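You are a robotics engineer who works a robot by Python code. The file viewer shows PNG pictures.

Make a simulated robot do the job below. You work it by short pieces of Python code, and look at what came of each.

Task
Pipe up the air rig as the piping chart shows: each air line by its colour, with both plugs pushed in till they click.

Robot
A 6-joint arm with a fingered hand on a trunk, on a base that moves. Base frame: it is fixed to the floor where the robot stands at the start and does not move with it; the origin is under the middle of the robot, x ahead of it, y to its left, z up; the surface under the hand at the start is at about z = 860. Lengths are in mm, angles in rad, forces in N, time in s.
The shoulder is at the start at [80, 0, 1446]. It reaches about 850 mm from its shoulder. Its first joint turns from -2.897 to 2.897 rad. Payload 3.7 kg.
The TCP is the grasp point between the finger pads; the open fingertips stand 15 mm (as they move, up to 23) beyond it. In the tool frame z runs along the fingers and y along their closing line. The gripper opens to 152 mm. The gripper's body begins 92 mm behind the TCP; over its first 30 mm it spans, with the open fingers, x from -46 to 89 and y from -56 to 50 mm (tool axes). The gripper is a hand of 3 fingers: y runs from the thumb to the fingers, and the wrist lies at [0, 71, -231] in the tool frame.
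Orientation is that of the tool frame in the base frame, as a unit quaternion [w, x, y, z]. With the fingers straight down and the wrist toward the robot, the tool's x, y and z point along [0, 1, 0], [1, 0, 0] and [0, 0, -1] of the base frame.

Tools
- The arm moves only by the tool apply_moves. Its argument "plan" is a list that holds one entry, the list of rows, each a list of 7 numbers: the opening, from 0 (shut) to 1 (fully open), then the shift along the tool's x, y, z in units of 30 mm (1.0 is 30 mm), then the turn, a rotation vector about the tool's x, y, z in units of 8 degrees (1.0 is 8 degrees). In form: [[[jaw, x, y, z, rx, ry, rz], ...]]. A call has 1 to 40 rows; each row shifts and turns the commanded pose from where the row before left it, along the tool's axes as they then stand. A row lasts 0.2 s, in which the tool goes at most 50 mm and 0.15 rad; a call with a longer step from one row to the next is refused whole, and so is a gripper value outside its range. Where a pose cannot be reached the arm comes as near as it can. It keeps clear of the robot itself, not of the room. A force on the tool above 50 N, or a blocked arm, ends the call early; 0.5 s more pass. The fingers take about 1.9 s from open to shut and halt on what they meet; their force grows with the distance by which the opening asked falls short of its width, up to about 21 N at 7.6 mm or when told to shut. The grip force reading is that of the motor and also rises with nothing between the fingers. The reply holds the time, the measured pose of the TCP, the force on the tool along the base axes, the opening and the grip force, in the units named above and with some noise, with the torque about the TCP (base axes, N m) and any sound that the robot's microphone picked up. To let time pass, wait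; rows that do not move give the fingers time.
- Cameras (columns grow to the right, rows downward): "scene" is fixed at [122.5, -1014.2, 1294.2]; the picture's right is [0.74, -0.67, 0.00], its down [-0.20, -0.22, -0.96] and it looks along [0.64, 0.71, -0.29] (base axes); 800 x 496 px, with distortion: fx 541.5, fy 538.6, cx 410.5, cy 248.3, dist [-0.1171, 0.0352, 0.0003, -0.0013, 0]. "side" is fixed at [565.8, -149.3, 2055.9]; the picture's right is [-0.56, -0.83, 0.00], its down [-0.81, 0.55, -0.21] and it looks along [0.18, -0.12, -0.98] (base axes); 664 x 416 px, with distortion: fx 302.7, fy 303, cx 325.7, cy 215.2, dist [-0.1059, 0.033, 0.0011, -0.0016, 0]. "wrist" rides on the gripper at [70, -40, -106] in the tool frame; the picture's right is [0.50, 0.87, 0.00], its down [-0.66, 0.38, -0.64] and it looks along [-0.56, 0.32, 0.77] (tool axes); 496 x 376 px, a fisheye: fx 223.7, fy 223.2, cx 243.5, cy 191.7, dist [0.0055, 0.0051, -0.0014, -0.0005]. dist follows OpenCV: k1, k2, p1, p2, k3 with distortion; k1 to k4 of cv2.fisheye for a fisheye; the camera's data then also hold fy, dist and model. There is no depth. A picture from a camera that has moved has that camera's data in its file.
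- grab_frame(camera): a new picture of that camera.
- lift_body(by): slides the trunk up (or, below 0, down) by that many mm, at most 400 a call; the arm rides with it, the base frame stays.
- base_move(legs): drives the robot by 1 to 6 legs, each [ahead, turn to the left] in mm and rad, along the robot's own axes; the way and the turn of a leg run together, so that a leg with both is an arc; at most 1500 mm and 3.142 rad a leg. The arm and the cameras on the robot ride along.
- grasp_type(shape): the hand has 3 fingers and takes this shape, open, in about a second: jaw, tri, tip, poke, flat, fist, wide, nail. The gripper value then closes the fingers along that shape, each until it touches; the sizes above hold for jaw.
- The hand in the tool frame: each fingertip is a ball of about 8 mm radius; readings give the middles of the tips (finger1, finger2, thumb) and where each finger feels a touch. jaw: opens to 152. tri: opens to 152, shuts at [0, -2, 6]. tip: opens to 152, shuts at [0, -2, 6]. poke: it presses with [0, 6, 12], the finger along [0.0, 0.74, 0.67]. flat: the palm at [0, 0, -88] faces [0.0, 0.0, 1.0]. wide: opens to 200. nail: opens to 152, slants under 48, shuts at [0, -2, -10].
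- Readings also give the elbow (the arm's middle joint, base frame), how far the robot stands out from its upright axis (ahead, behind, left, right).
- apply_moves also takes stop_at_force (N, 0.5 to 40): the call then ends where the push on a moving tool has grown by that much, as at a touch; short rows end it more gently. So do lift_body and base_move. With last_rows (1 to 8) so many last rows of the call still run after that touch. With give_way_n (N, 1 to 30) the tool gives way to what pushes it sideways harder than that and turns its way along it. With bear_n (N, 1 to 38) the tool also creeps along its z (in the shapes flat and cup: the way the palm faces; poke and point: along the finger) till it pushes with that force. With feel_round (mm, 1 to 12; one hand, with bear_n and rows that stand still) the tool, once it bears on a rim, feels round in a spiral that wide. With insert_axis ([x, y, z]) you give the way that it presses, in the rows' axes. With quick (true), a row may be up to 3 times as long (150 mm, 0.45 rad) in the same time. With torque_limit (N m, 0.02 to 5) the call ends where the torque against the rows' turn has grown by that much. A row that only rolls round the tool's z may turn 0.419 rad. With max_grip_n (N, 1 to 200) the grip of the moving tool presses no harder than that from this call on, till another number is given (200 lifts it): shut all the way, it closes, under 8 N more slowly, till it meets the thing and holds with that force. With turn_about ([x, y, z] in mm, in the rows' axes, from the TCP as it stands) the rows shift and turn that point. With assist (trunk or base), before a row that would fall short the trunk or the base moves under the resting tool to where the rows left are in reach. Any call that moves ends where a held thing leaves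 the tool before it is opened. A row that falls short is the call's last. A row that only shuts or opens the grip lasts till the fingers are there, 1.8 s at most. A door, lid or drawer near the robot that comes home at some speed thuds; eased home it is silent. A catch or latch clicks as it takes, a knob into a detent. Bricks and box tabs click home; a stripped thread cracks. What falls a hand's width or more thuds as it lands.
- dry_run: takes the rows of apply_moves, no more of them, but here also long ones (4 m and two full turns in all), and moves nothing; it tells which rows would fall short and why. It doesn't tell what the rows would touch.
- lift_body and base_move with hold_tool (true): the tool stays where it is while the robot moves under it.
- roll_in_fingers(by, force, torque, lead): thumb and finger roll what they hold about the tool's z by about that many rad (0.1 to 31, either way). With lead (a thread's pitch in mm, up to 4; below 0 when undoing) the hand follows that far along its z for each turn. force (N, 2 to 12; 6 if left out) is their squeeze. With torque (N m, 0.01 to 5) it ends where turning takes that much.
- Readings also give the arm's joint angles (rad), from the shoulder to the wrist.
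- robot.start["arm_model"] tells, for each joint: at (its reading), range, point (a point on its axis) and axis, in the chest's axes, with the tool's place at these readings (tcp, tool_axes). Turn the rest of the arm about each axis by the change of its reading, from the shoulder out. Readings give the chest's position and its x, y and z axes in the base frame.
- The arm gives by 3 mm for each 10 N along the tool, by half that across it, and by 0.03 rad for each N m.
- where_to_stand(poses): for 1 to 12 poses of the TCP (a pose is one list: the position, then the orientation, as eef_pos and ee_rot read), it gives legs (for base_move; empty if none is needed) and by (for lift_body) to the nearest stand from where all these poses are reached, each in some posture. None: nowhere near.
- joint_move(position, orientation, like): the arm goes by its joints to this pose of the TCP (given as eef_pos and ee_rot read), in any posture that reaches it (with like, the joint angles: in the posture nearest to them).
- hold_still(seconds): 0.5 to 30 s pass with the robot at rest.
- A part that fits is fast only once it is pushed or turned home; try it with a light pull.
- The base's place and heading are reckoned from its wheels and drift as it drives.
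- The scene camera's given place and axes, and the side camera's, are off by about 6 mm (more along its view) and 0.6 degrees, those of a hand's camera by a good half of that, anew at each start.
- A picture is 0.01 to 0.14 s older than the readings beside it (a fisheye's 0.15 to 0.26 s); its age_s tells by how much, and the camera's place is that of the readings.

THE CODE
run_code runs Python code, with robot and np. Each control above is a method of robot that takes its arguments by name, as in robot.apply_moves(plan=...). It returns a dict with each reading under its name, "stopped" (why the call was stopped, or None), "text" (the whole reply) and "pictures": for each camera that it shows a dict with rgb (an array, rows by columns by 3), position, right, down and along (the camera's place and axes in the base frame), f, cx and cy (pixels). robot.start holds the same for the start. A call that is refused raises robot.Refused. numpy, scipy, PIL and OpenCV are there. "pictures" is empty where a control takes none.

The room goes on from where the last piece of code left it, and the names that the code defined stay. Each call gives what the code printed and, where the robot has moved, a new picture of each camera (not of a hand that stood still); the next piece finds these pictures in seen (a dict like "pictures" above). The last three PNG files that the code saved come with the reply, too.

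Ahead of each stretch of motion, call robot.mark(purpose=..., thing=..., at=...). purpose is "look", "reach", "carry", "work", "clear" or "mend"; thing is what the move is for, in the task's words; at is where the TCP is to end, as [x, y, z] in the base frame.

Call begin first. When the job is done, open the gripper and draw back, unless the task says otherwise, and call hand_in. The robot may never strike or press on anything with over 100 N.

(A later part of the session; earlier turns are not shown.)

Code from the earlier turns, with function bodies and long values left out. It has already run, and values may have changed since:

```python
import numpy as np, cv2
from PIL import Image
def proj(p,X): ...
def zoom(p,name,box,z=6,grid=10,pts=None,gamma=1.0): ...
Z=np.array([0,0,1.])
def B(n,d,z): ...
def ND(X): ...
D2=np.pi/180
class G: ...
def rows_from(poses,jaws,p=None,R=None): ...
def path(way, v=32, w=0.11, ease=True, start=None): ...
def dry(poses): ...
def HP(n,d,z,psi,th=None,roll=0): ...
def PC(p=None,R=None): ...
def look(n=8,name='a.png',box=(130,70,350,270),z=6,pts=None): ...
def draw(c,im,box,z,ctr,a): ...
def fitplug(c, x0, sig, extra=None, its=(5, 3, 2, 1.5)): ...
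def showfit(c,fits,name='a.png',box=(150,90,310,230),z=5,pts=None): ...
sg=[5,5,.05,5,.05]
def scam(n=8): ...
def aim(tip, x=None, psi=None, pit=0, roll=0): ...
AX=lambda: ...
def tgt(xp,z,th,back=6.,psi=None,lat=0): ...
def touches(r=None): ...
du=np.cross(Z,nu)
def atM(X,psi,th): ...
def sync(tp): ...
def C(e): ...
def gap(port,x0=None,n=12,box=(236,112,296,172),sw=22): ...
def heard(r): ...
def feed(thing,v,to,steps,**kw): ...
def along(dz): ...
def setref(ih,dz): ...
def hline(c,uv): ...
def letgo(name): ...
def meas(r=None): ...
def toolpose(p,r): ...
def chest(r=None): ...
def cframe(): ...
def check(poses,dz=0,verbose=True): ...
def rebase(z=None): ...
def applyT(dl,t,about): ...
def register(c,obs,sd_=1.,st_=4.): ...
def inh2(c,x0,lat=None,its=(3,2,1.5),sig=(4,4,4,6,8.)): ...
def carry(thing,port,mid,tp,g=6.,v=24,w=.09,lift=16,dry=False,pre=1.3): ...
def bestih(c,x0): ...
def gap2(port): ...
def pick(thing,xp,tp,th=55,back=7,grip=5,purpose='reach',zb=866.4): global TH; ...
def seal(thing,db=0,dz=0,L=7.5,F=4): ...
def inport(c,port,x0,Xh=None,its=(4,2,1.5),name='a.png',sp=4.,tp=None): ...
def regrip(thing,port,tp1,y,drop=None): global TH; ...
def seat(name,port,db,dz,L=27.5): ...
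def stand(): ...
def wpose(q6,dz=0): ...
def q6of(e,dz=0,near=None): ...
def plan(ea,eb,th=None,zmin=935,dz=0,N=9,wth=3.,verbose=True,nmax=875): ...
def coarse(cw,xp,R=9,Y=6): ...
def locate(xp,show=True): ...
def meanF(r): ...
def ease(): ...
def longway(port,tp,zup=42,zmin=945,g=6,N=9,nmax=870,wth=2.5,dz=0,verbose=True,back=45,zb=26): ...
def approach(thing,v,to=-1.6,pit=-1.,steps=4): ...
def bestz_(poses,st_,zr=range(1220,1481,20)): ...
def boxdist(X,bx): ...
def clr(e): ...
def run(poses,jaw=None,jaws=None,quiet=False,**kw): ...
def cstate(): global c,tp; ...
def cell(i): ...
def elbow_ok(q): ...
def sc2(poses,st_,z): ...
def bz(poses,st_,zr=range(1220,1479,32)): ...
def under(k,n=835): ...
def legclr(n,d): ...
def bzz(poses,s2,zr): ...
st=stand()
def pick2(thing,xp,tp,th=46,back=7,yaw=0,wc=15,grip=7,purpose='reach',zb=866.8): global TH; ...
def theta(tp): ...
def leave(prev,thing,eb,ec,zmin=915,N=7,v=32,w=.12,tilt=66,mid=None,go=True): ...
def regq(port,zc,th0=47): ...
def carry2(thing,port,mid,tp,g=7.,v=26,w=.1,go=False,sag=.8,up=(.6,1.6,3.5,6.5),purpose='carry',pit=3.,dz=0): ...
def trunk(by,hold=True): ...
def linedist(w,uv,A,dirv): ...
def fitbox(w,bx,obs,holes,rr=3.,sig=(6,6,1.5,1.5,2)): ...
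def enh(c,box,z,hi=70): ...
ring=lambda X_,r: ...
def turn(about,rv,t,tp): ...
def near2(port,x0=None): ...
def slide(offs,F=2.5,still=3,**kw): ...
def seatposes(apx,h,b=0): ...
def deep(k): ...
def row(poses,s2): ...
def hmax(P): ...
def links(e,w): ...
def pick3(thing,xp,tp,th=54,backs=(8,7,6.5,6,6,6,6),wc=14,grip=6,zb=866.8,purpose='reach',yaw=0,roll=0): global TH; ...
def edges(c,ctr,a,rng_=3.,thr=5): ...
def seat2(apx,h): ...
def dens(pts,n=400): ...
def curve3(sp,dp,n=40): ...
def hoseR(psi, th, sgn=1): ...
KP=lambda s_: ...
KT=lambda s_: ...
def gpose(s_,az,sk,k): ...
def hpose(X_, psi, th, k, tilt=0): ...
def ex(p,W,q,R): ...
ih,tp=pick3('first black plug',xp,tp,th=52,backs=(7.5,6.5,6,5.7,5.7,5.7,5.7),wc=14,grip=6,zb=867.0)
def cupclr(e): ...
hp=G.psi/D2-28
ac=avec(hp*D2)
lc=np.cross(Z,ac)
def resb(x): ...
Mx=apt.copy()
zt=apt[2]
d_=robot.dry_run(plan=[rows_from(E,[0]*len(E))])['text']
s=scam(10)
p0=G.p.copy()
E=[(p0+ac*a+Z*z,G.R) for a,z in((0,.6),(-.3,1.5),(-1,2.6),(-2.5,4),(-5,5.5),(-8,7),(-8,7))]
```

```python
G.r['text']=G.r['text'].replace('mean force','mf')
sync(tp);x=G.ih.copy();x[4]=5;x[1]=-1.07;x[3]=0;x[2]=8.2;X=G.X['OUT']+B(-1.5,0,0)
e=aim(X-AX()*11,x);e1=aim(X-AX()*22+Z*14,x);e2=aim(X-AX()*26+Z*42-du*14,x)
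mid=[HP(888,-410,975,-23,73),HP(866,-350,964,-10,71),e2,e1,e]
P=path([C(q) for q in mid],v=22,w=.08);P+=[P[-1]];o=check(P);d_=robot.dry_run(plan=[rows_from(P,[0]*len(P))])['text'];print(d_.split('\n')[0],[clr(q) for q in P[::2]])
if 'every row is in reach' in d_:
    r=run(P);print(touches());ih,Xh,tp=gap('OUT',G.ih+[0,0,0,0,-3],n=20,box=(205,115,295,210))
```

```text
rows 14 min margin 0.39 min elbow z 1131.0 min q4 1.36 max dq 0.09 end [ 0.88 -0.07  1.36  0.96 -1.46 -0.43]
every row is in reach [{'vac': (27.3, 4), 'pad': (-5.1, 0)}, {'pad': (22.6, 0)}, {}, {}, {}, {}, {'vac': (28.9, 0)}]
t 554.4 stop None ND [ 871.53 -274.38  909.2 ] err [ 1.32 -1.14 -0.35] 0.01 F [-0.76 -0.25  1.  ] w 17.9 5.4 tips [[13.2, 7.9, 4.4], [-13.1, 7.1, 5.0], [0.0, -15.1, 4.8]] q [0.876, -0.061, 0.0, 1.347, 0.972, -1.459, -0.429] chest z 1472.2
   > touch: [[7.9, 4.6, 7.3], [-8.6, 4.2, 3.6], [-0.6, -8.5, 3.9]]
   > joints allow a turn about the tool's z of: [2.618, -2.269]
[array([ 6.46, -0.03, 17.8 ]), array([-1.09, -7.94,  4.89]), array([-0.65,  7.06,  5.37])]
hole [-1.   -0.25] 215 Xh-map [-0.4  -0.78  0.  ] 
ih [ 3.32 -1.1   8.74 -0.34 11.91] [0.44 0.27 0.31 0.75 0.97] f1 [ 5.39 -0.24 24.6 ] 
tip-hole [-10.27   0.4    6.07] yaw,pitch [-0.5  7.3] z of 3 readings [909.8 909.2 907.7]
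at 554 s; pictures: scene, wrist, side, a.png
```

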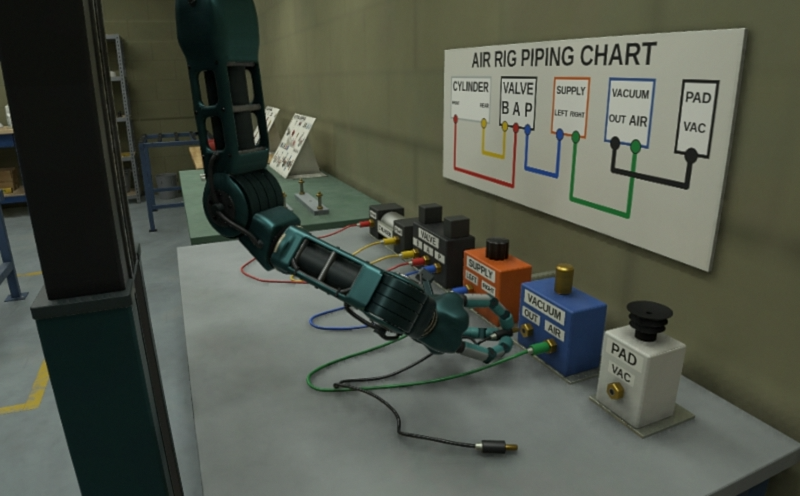

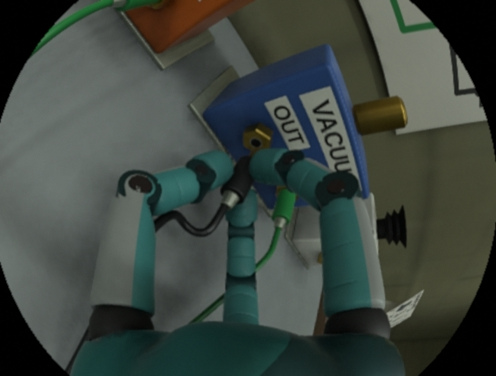

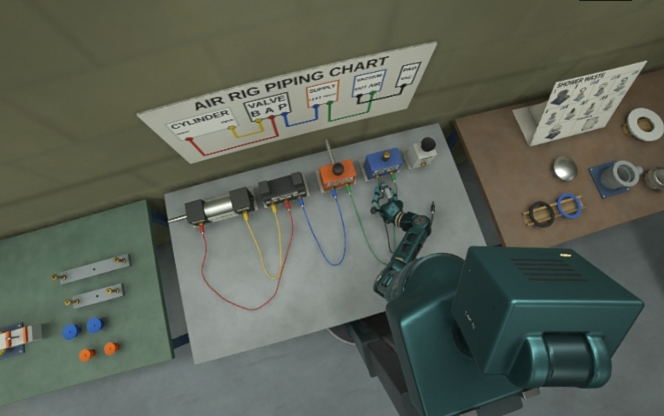

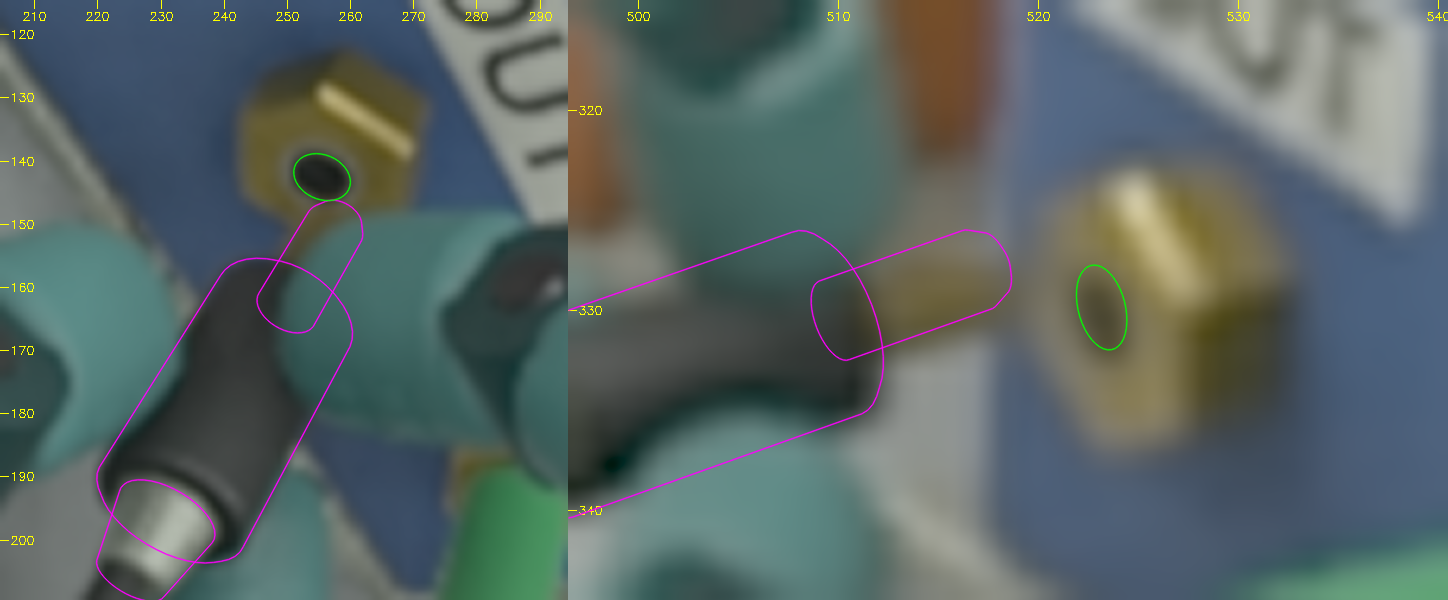

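```python
G.ih=ih;v=setref(ih,-1.4)
r=approach('first black plug into VACUUM OUT',v,to=-3,pit=.8,steps=5)
v,tp1=near2('OUT');print(touches())
s=scam(24);X=G.X['OUT'];cw1,ct,ax=G.nr;Xh=G.ref[1];bx=np.array((503,317,535,341));im=zoom(s,None,bx,28,gamma=.7);i2=im.copy();draw(s,i2,bx,28,ct+X-Xh,ax)
cv2.polylines(i2,[((proj(s,ring(X,3.5))-bx[:2]+.5)*28*16).astype(np.int32)],True,(0,255,0),1,cv2.LINE_AA,4);Image.fromarray(np.hstack([im,i2])).save('b.png')
```

```text
tip-hole used [-8.05 -0.8   4.67]
track 4298 corr [ 1.05  0.65 -0.9  -0.12  0.02 -0.01] rms 0.025 of 0.181
[ 3.3  -1.12  8.72 -0.91 11.39] tip-hole [-4.58  1.28 -1.02] yaw pitch [-0.7  1.6] ref-hole [-39.37   2.74  -9.87] theta 64.2 F [ 0.19 -0.25 -0.1 ] 5.5
[array([ 6.68, -0.01, 18.2 ]), array([-0.09, -8.22,  5.14]), array([-0.62,  6.49,  4.74])]
at 556 s; pictures: scene, wrist, side, a.png, b.png
```

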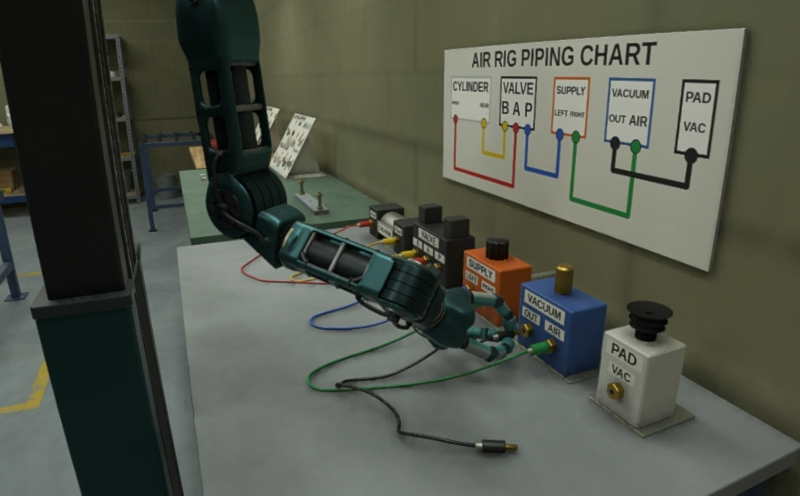

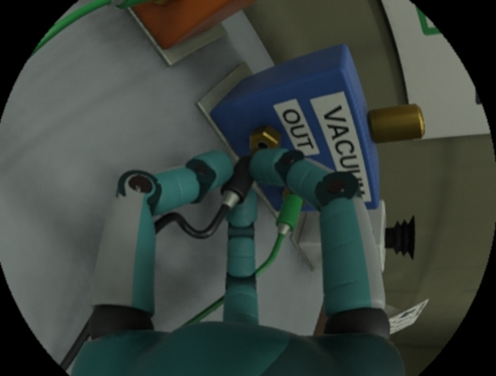

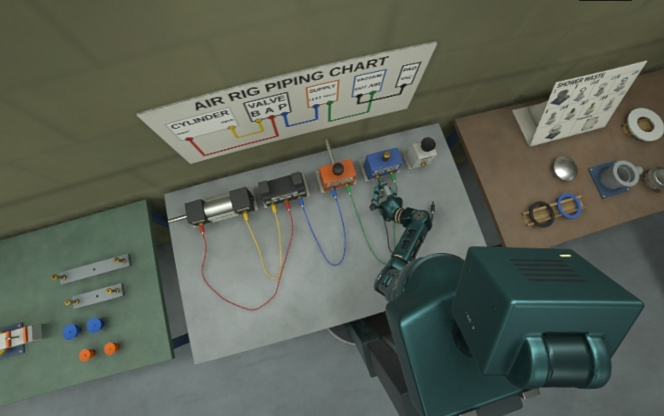

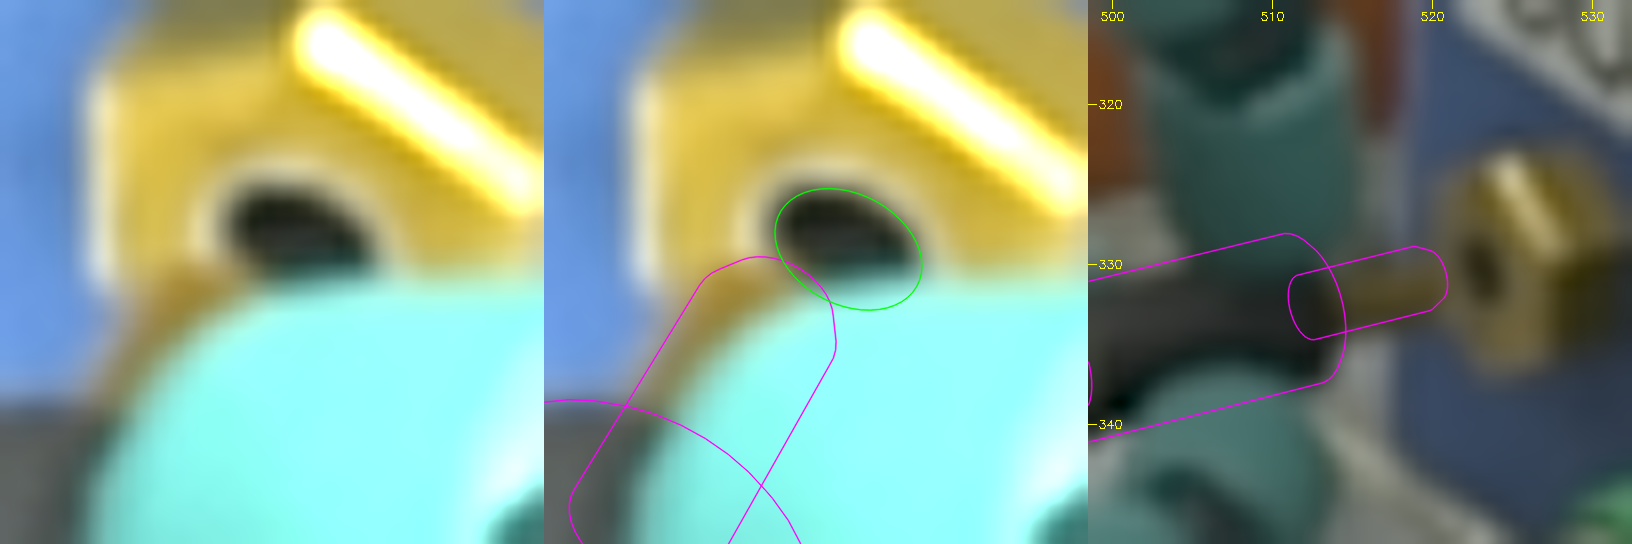

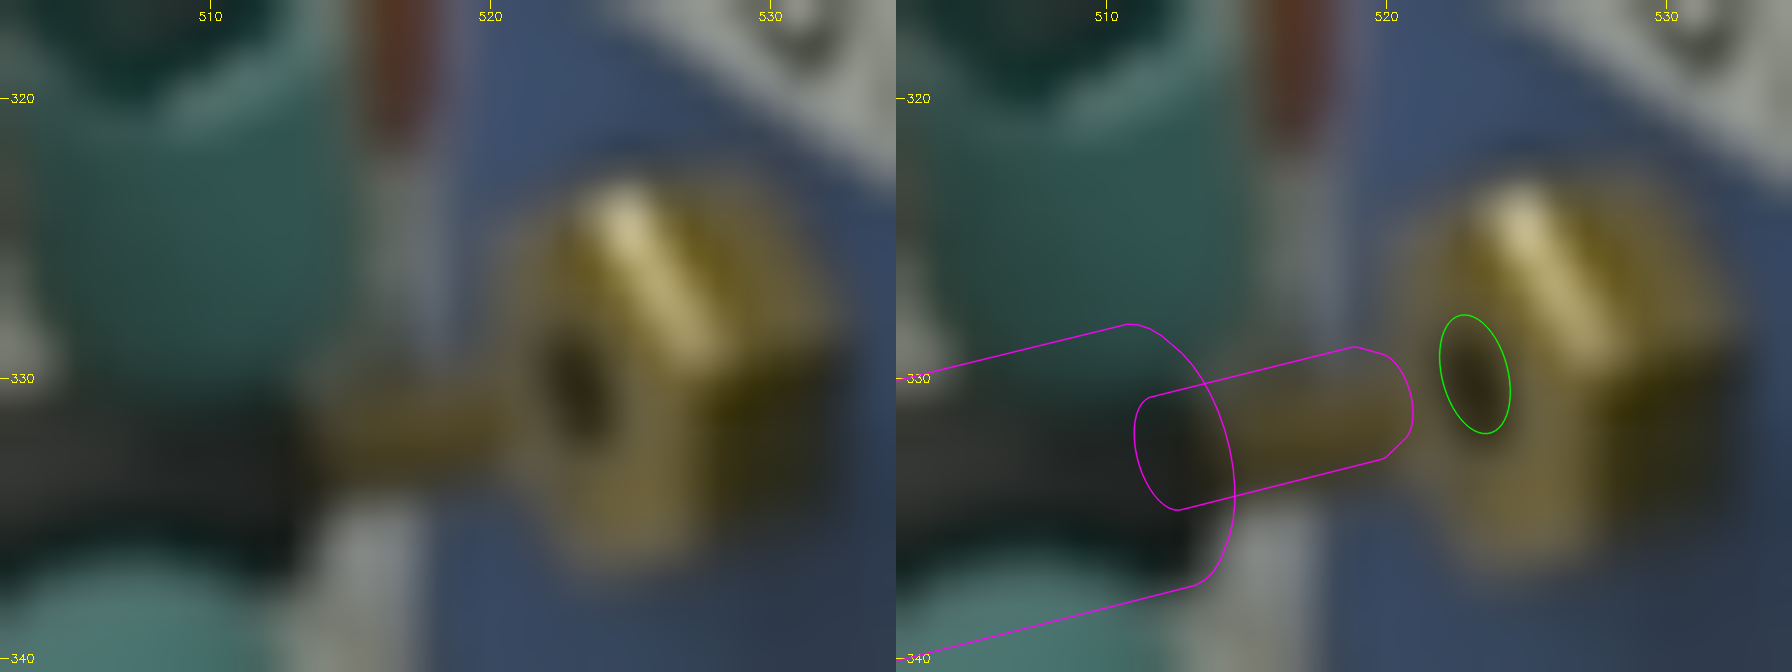

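```python
bx=np.array((480,318,535,348));im=zoom(s,None,bx,16,gamma=.6);i2=im.copy();draw(s,i2,bx,16,ct+X-Xh,ax);Image.fromarray(np.vstack([im,i2])).save('b.png')
c=look(24,name=None)
for x0 in([3.3,-1.1,8.6,0,10],[3.6,-1.1,8.3,-3,6]):
    G.notip=1;cc_,f,t_=inh2(c,np.array(x0),its=(2,1.5,1.5),sig=(4,4,4,6,8.));G.notip=0;print(f[0],f[2])
showfit(cc_,[f],'a.png',(205,130,280,215),9);
```

```text
[ 3.37 -1.18  8.58 -2.07  9.3 ] [0.49 0.29 0.34 1.68 2.29]
[ 3.47 -1.25  8.47 -3.09  7.83] [0.51 0.29 0.35 1.59 2.25]
at 556 s; pictures: b.png, a.png
```

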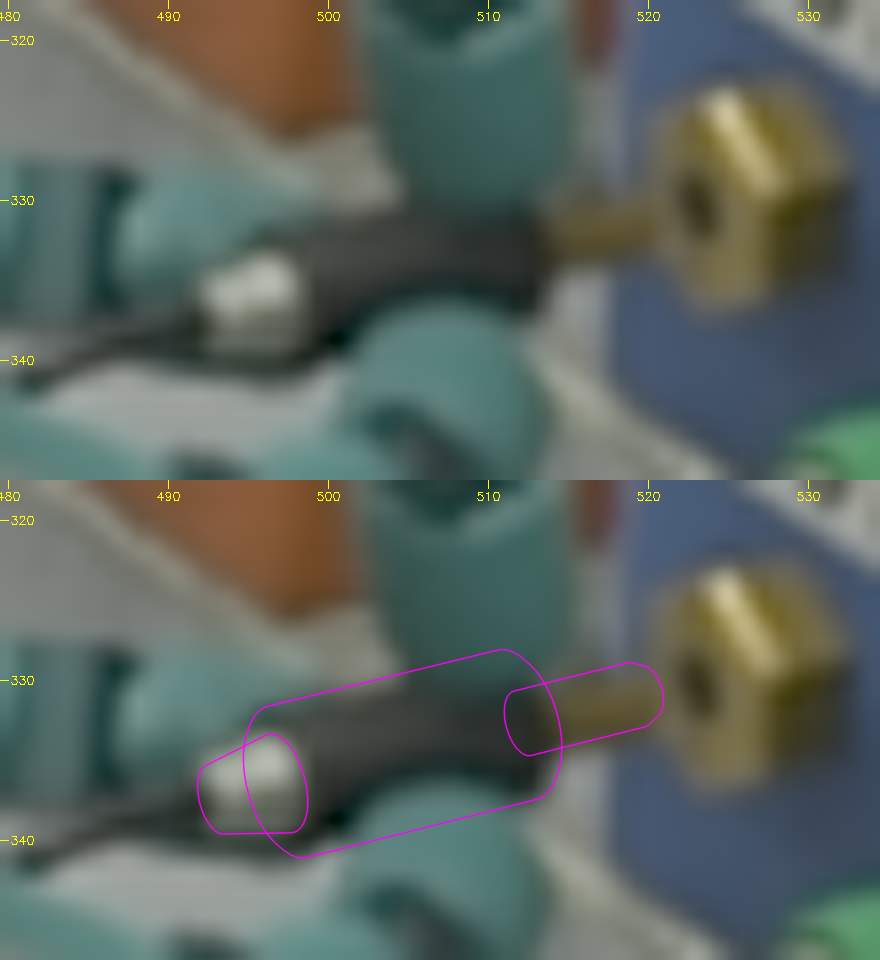

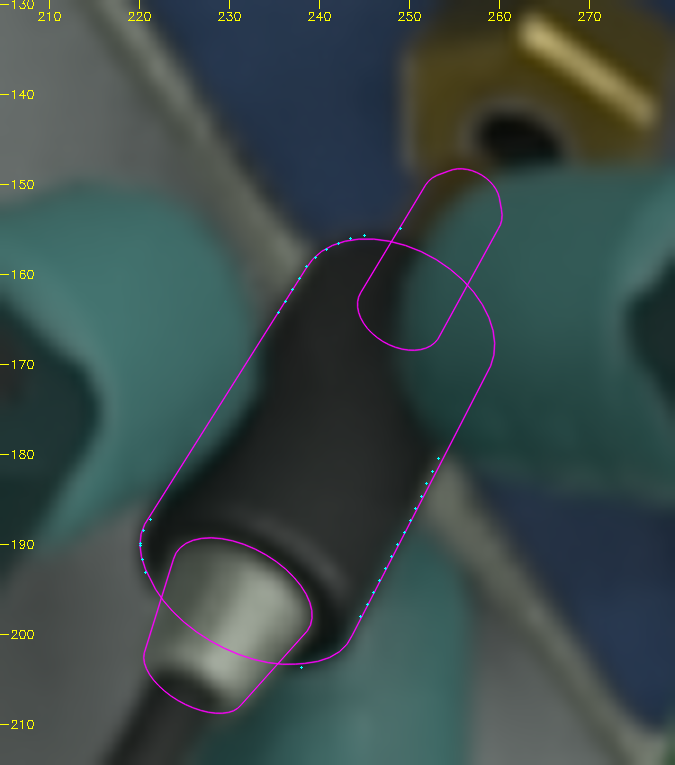

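```python
r=feed('first black plug into VACUUM OUT',np.array([-3.8,.8,-1.4]),5.5,9,stop_at_force=3);print(r['stopped'],heard(r))
G.notip=1;v,tp1=near2('OUT',np.array([3.3,-1.1,8.6,-1,10]));G.notip=0;print(touches())
def sview(port,box=(-43,-12,12,18),z=16):
    global s
    s=scam(20);X=G.X[port];cw1,ct,ax=G.nr;Xh=G.ref[1];u=proj(s,X)[0].round().astype(int);bx=np.array(box)+np.r_[u,u];im=zoom(s,None,bx,z,gamma=.6);i2=im.copy();draw(s,i2,bx,z,ct+X-Xh,ax)
    cv2.polylines(i2,[((proj(s,ring(X,3.5))-bx[:2]+.5)*z*16).astype(np.int32)],True,(0,255,0),1,cv2.LINE_AA,4);Image.fromarray(np.vstack([im,i2])).save('b.png')
sview('OUT')
```

```text
None []
track 3792 corr [ 0.6   0.96 -0.68 -0.07  0.06 -0.02] rms 0.028 of 0.18
[ 3.65 -1.29  8.66 -3.23  8.85] tip-hole [ 3.46 -0.09  0.21] yaw pitch [-3.1 -1. ] ref-hole [-31.64   2.8   -7.16] theta 64.1 F [-1.17 -0.28 -0.7 ] 6.0
[array([ 6.2 , -0.22, 16.91]), array([-0.44, -7.2 ,  4.99]), array([-1.19,  7.27,  5.28])]
at 558 s; pictures: scene, wrist, side, a.png, b.png
```

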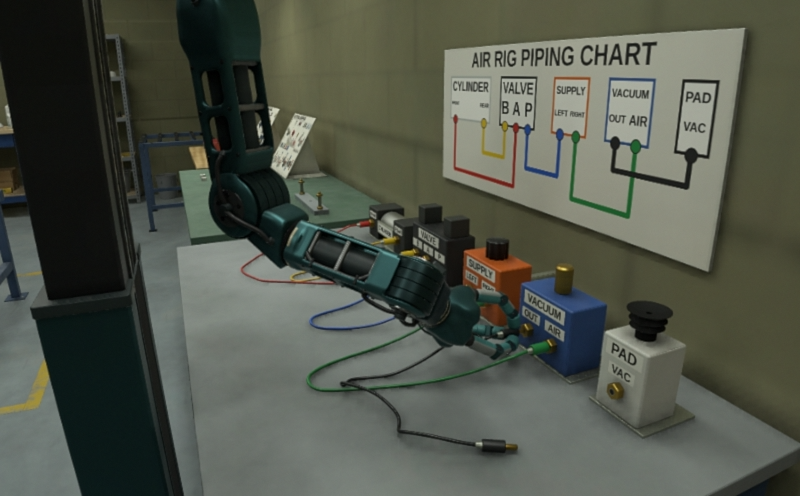

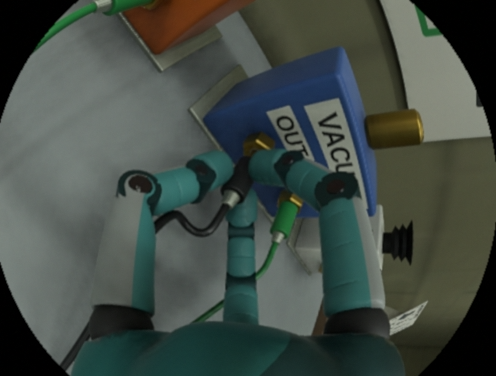

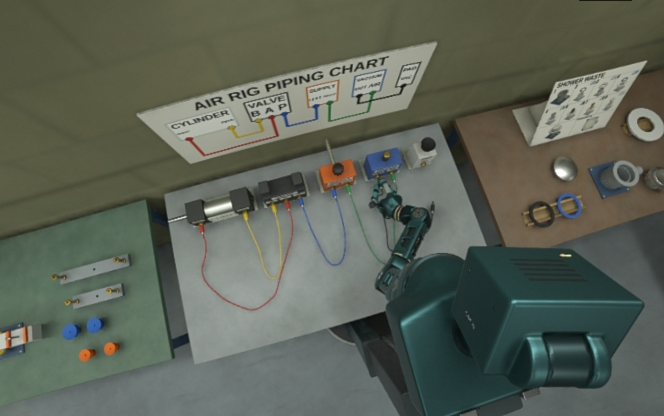

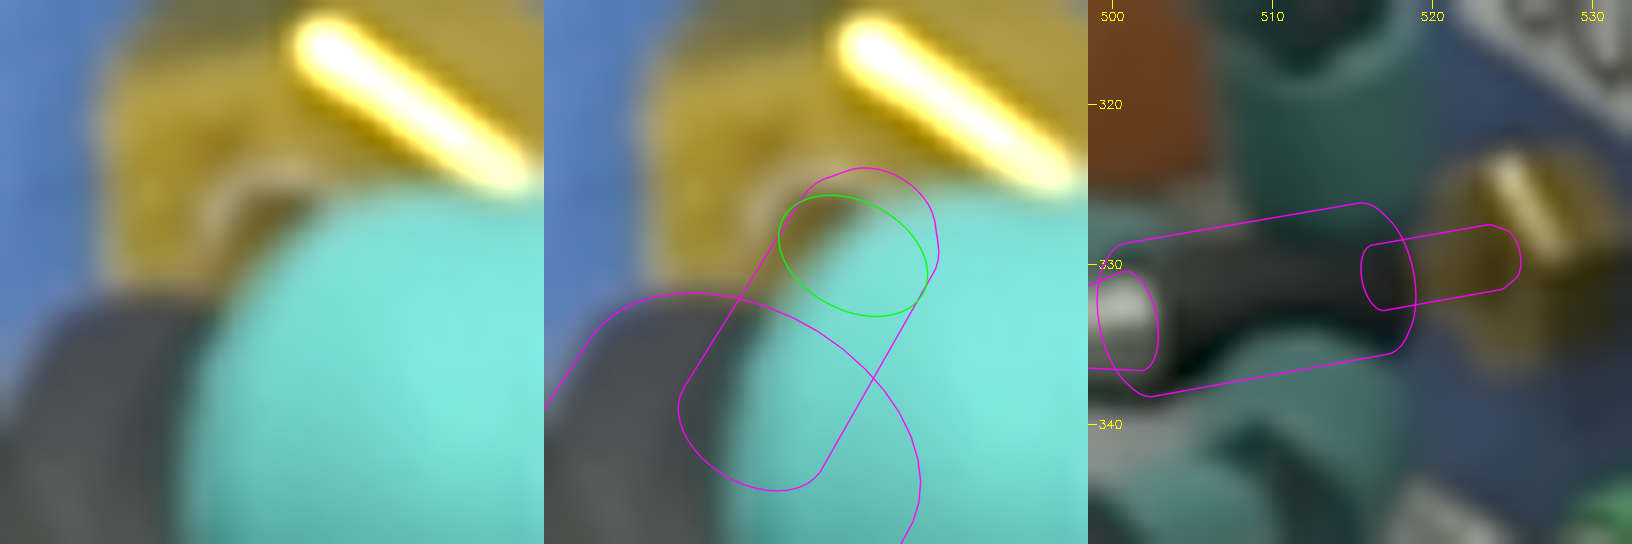

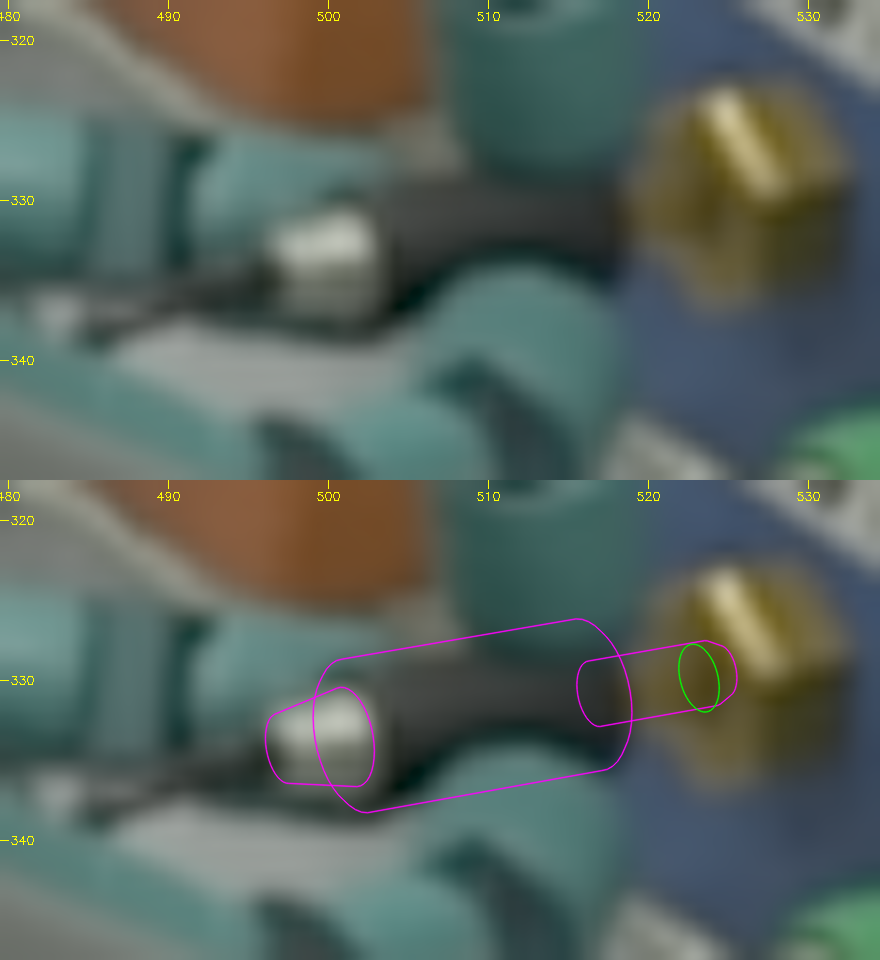

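```python
piv=PC(*tp1)+Z*6
E=[turn(piv,-du*a*D2,AX()*b+du*l+Z*z,tp1) for a,b,l,z in((0,1.5,-.3,-.2),(0,3,-.6,-.4),(1.5,4.2,-.8,-.5),(4,5,-.8,-.5),(7,5.5,-.8,-.6),(10,5.8,-.8,-.7),(12,6,-.8,-.8),(12,6,-.8,-.8))]
print(theta(E[-1])/D2);check(E)
r=run(E,stop_at_force=6);print(heard(r))
G.notip=1;v,tp1=near2('OUT',np.array([3.8,-1.1,8.,-1,-1]));G.notip=0;print(touches());sview('OUT')
```

```text
76.01779255845572
rows 8 min margin 0.53 min elbow z 1132.0 min q4 1.18 max dq 0.09 end [ 0.86 -0.01  1.18  1.08 -1.38 -0.61]
t 559.9 stop None ND [ 888.19 -274.47  906.6 ] err [-1.32 -0.29 -1.8 ] 0.007 F [-2.97 -0.56 -2.7 ] w 17.4 8.2 tips [[12.5, 6.8, 3.8], [-13.0, 6.8, 4.3], [0.3, -14.5, 5.3]] q [0.864, -0.007, 0.0, 1.178, 1.077, -1.382, -0.604] chest z 1472.8
   > touch: [[5.8, 5.6, 6.2], [-7.8, 4.7, 3.5], [-0.5, -7.0, 4.0]]
   > joints allow a turn about the tool's z of: [1.222, -1.92]
[]
track 3760 corr [ 1.16  0.97 -1.36  0.1   0.26  0.03] rms 0.026 of 0.181
[ 2.45 -1.35  8.32 -5.14 -0.3 ] tip-hole [ 6.48 -0.91 -1.19] yaw pitch [-4.8  1.1] ref-hole [-25.73   2.9  -10.16] theta 75.4 F [-2.97 -0.56 -2.7 ] 8.2
[array([ 5.04, -1.95, 16.84]), array([-0.93, -7.97,  5.83]), array([-0.32,  5.81,  6.14])]
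at 560 s; pictures: scene, wrist, side, a.png, b.png
```

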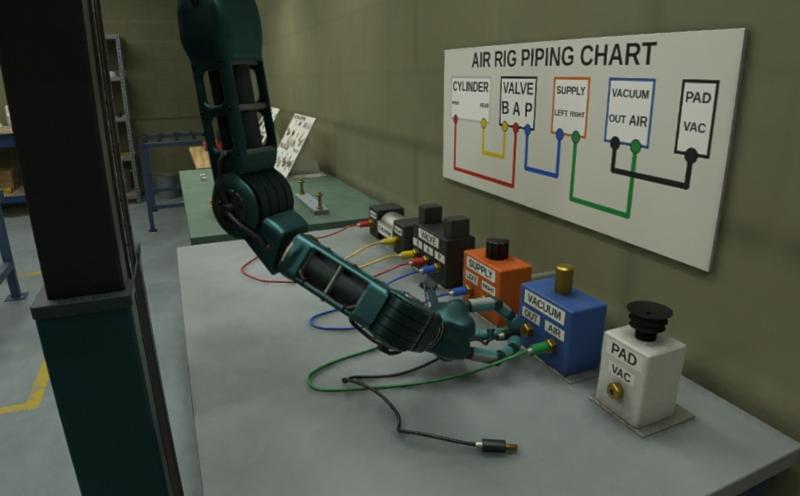

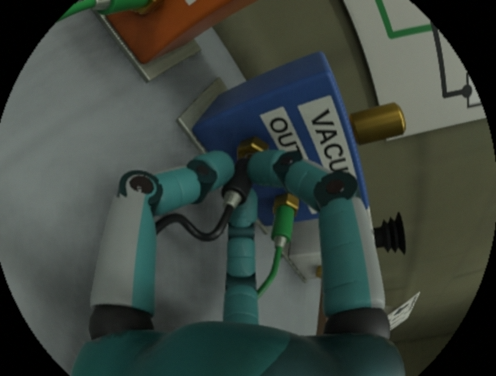

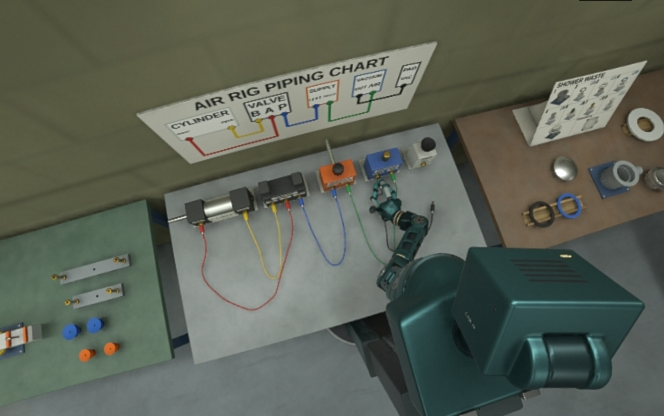

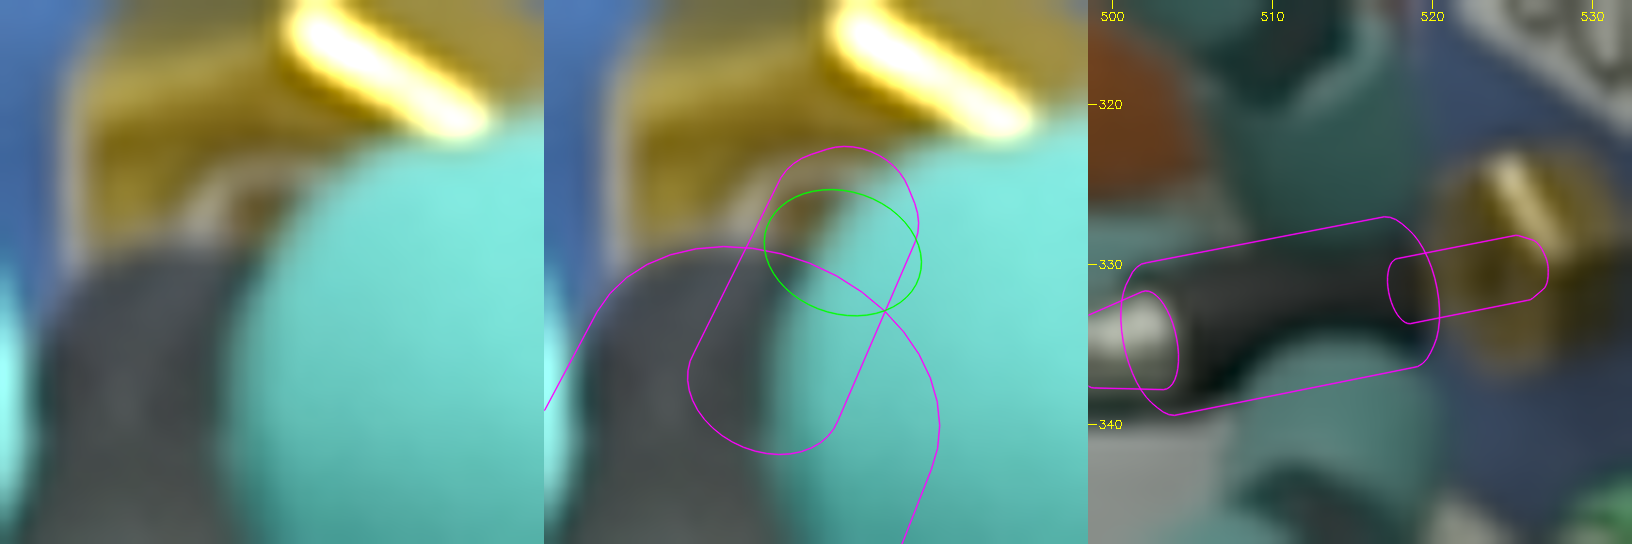

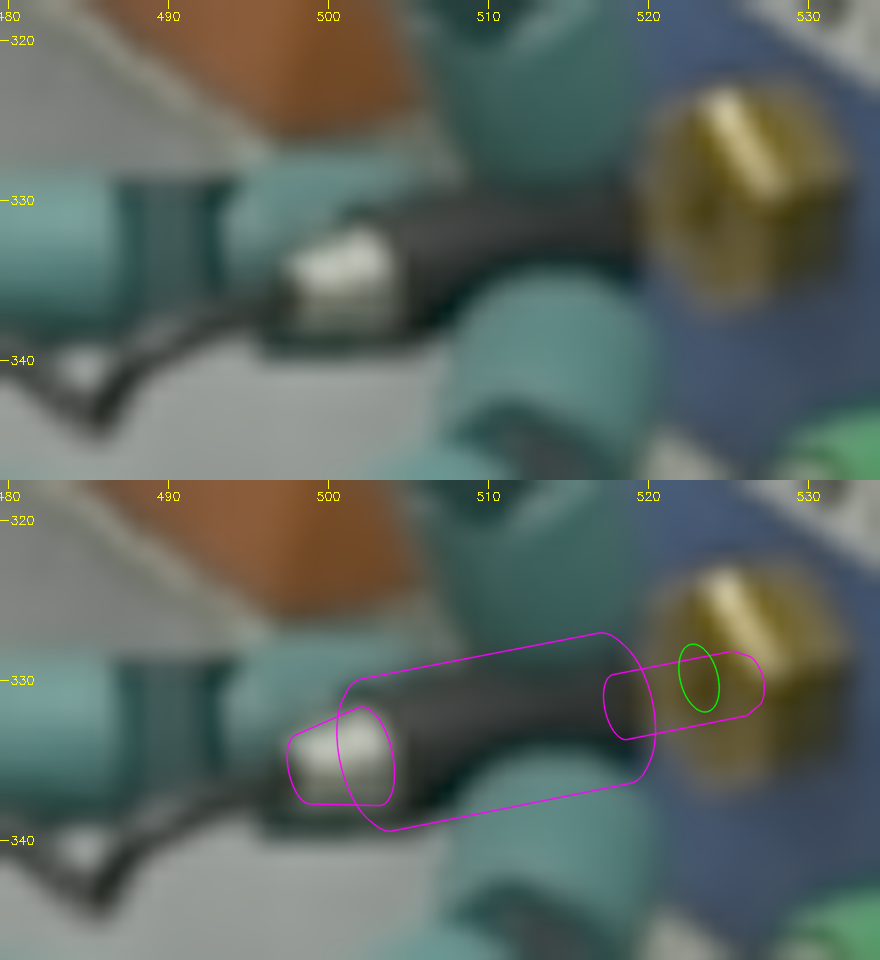

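```python
y3,tp3=seat('first black plug','VACUUM OUT',-.8,.2,L=23.5);print(touches())
```

```text
push: stop None ['heard: snap'] F [-25.49  -1.26   1.5 ] moved [12.02 -0.12  1.2 ] cmd-meas [12.8 -0.4  0.8] w 17.4 20.5 [[3.9, 0.3, 21.0], [-1.1, -12.4, 2.3], [-0.8, 12.0, 3.4]]
pull: None [] F [10.22  1.9  -1.3 ] ['mean force: [9.98, -1.71, -0.77]'] moved [-2.07 -1.72 -0.9 ]
plug [ 904.06 -275.89  904.87    2.24   -1.95] centre-hole [-14.38  -0.37   0.74] depth 15.6 ref-hole [-17.56  -0.09  -7.7 ]
[array([ 4.38, -1.22, 15.63]), array([-0.94, -7.12,  5.08]), array([0.75, 6.75, 5.87])]
at 564 s; pictures: scene, wrist, side, a.png
```

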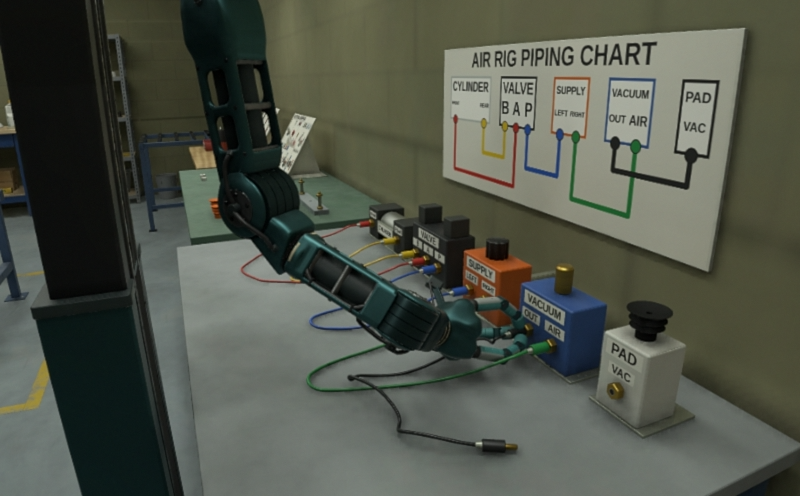

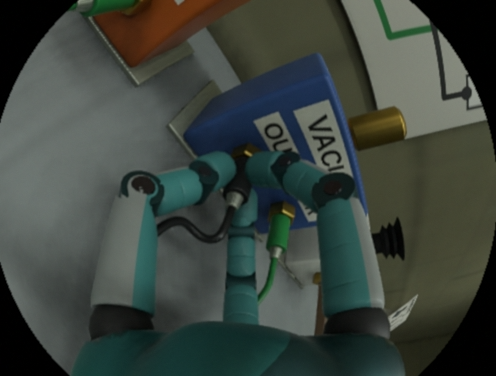

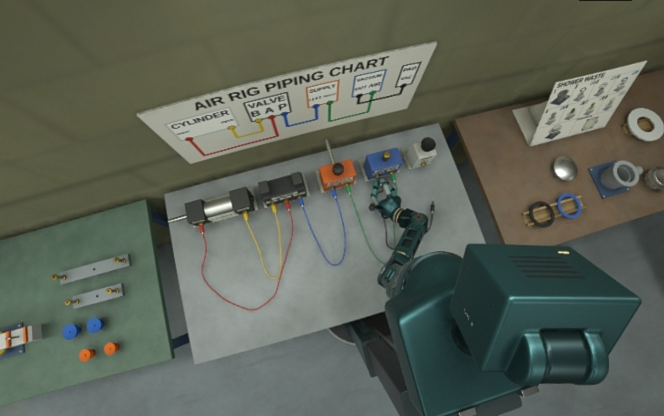

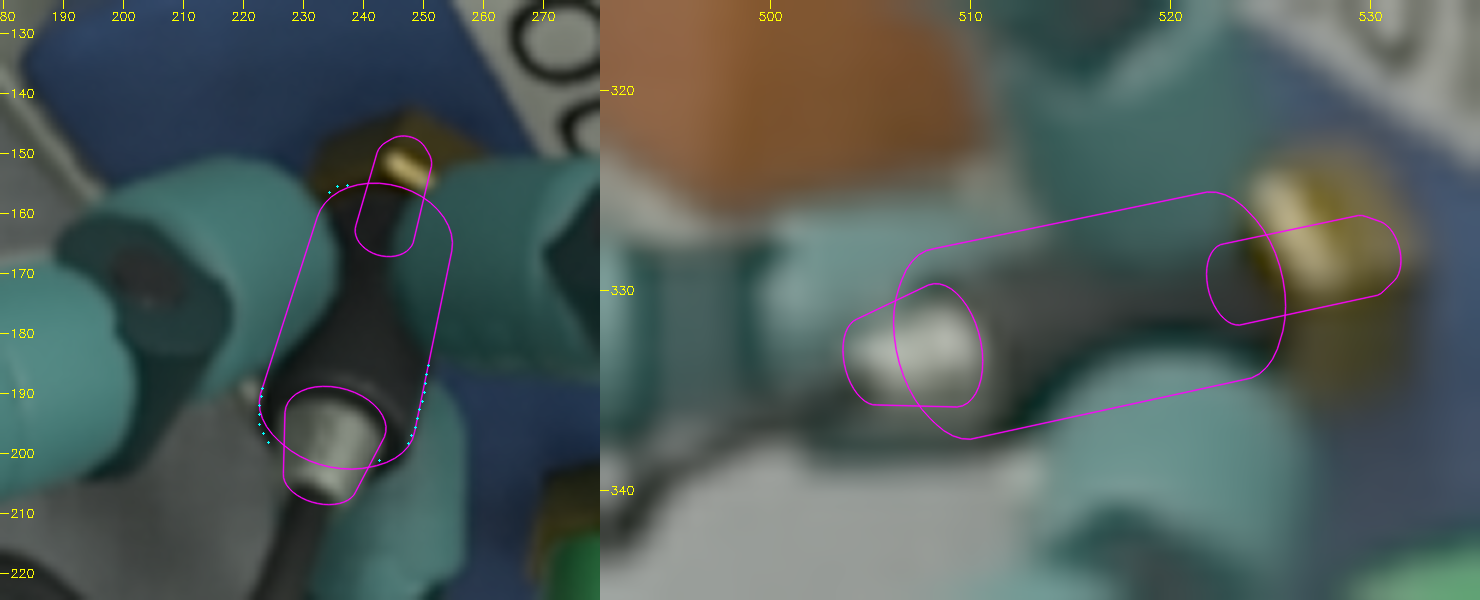

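```python
s=scam(12);x0=coarse(s,[744,-465,G.zp,-20,0],R=6,Y=9);fN=fitplug(s,x0,sg,its=(2,1.5,1.5));xN=fN[0].copy();print(xN);showfit(s,[fN],'b.png',(400,400,545,470),7)
TH=52*D2;p0=G.p+AX()*3
eA=(p0+Z*22-AX()*3,G.R);eB=HP(880,-278,942,-1,73)
way=[eA,eB,HP(835,-345,955,-10,64),HP(775,-425,935,-18,55),tgt(xN,897,52,10),tgt(xN,877.5,52,8.5)]
P=path(way,v=28,w=.1,start=(p0,G.R));P+=[P[-1]];o=check(P);print(o[:,6].round(2));print([clr(e) for e in P[:6]]);dry(P)
print(row([tgt(xN,867,52,6)],st))
```

```text
[ 746.1  -463.9   866.93  -29.88   -0.  ]
rows 15 min margin 0.22 min elbow z 1131.0 min q4 1.21 max dq 0.2 end [ 1.35  0.04  1.38  0.74 -1.6  -0.12]
[0.62 0.58 0.5  0.46 0.39 0.33 0.28 0.24 0.22 0.22 0.26 0.34 0.39 0.41 0.41]
[{'vac': (4.9, 0)}, {'vac': (7.5, 0)}, {'vac': (21.8, 0)}, {}, {}, {}]
every row is in reach
fingertips at the last pose, as now bent (base frame): [[566.0, -675.0, 894.0], [550.0, -675.0, 878.0], [567.0, -660.0, 878.0]]
-0.03  0.07  0.18  0.29  0.37  0.45
at 564 s; pictures: scene, wrist, side, b.png
```

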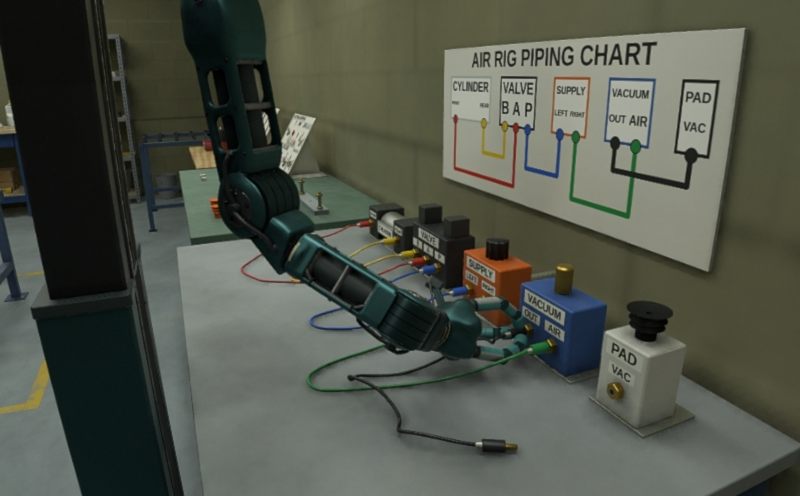

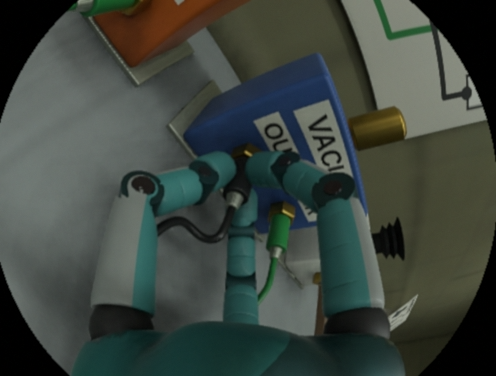

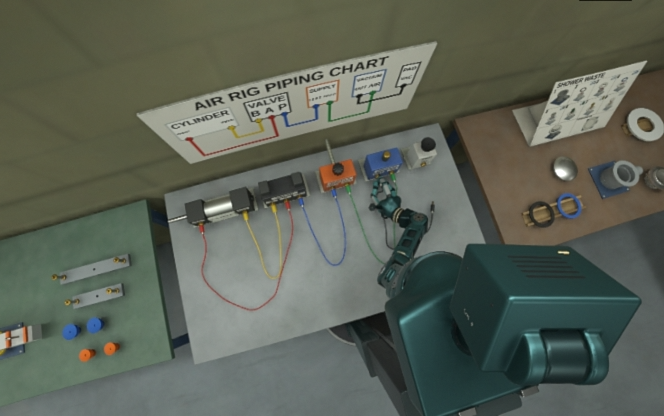

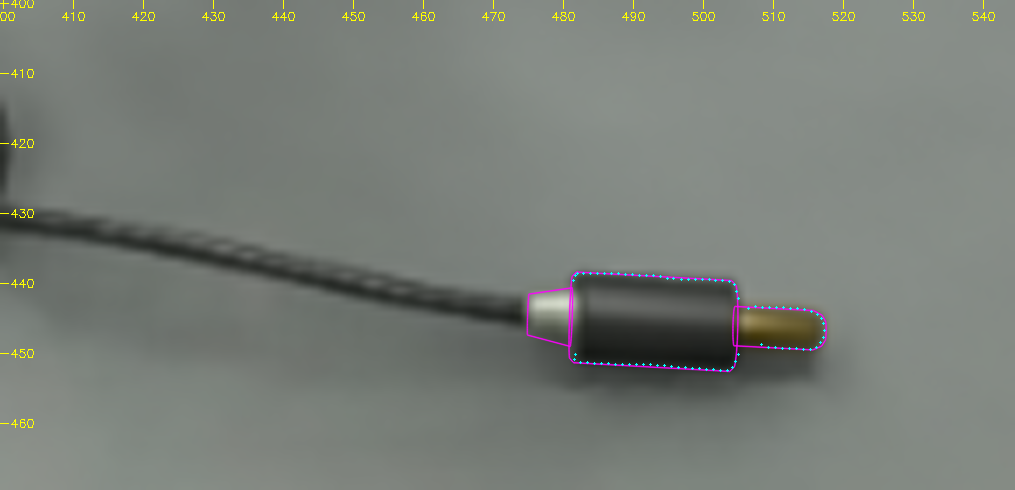

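```python
robot.mark(purpose='clear',thing='first black plug',at=list(map(float,eB[0])))
r=run([(p0,G.R)],jaw=28,quiet=True);print(heard(r),ND(np.array(r['force'])),r['grip_width'])
r=run(P[:3],quiet=True);print(heard(r),r['stopped'],ND(np.array(r['force'])))
robot.mark(purpose='reach',thing='second black plug',at=list(map(float,way[-1][0])))
r=run(P[3:],jaws=[28/152]*2+[25/152]*(len(P)-5));xp,tp,cw=locate(xN,show=True)
```

```text
[] [ 0.03 -0.09  0.6 ] 24.9
[] None [-0.03  0.09 -0.4 ]
t 568.5 stop None ND [ 739.4  -460.31  886.4 ] err [-0.43 -0.   -2.48] 0.01 F [ 0.92 -0.22  0.  ] w 24.8 0.0 tips [[18.4, 10.2, 6.0], [-18.0, 10.2, 6.1], [-0.1, -21.3, 6.0]] q [1.351, 0.044, 0.0, 1.363, 0.744, -1.592, -0.119] chest z 1472.8
   > joints allow a turn about the tool's z of: [2.967, -2.793]
plug [ 744.39 -464.65  866.92  -21.8    -0.  ] from pinch: ahead 6.8 left -2.7 up -8.6
at 569 s; pictures: scene, wrist, side, a.png
```

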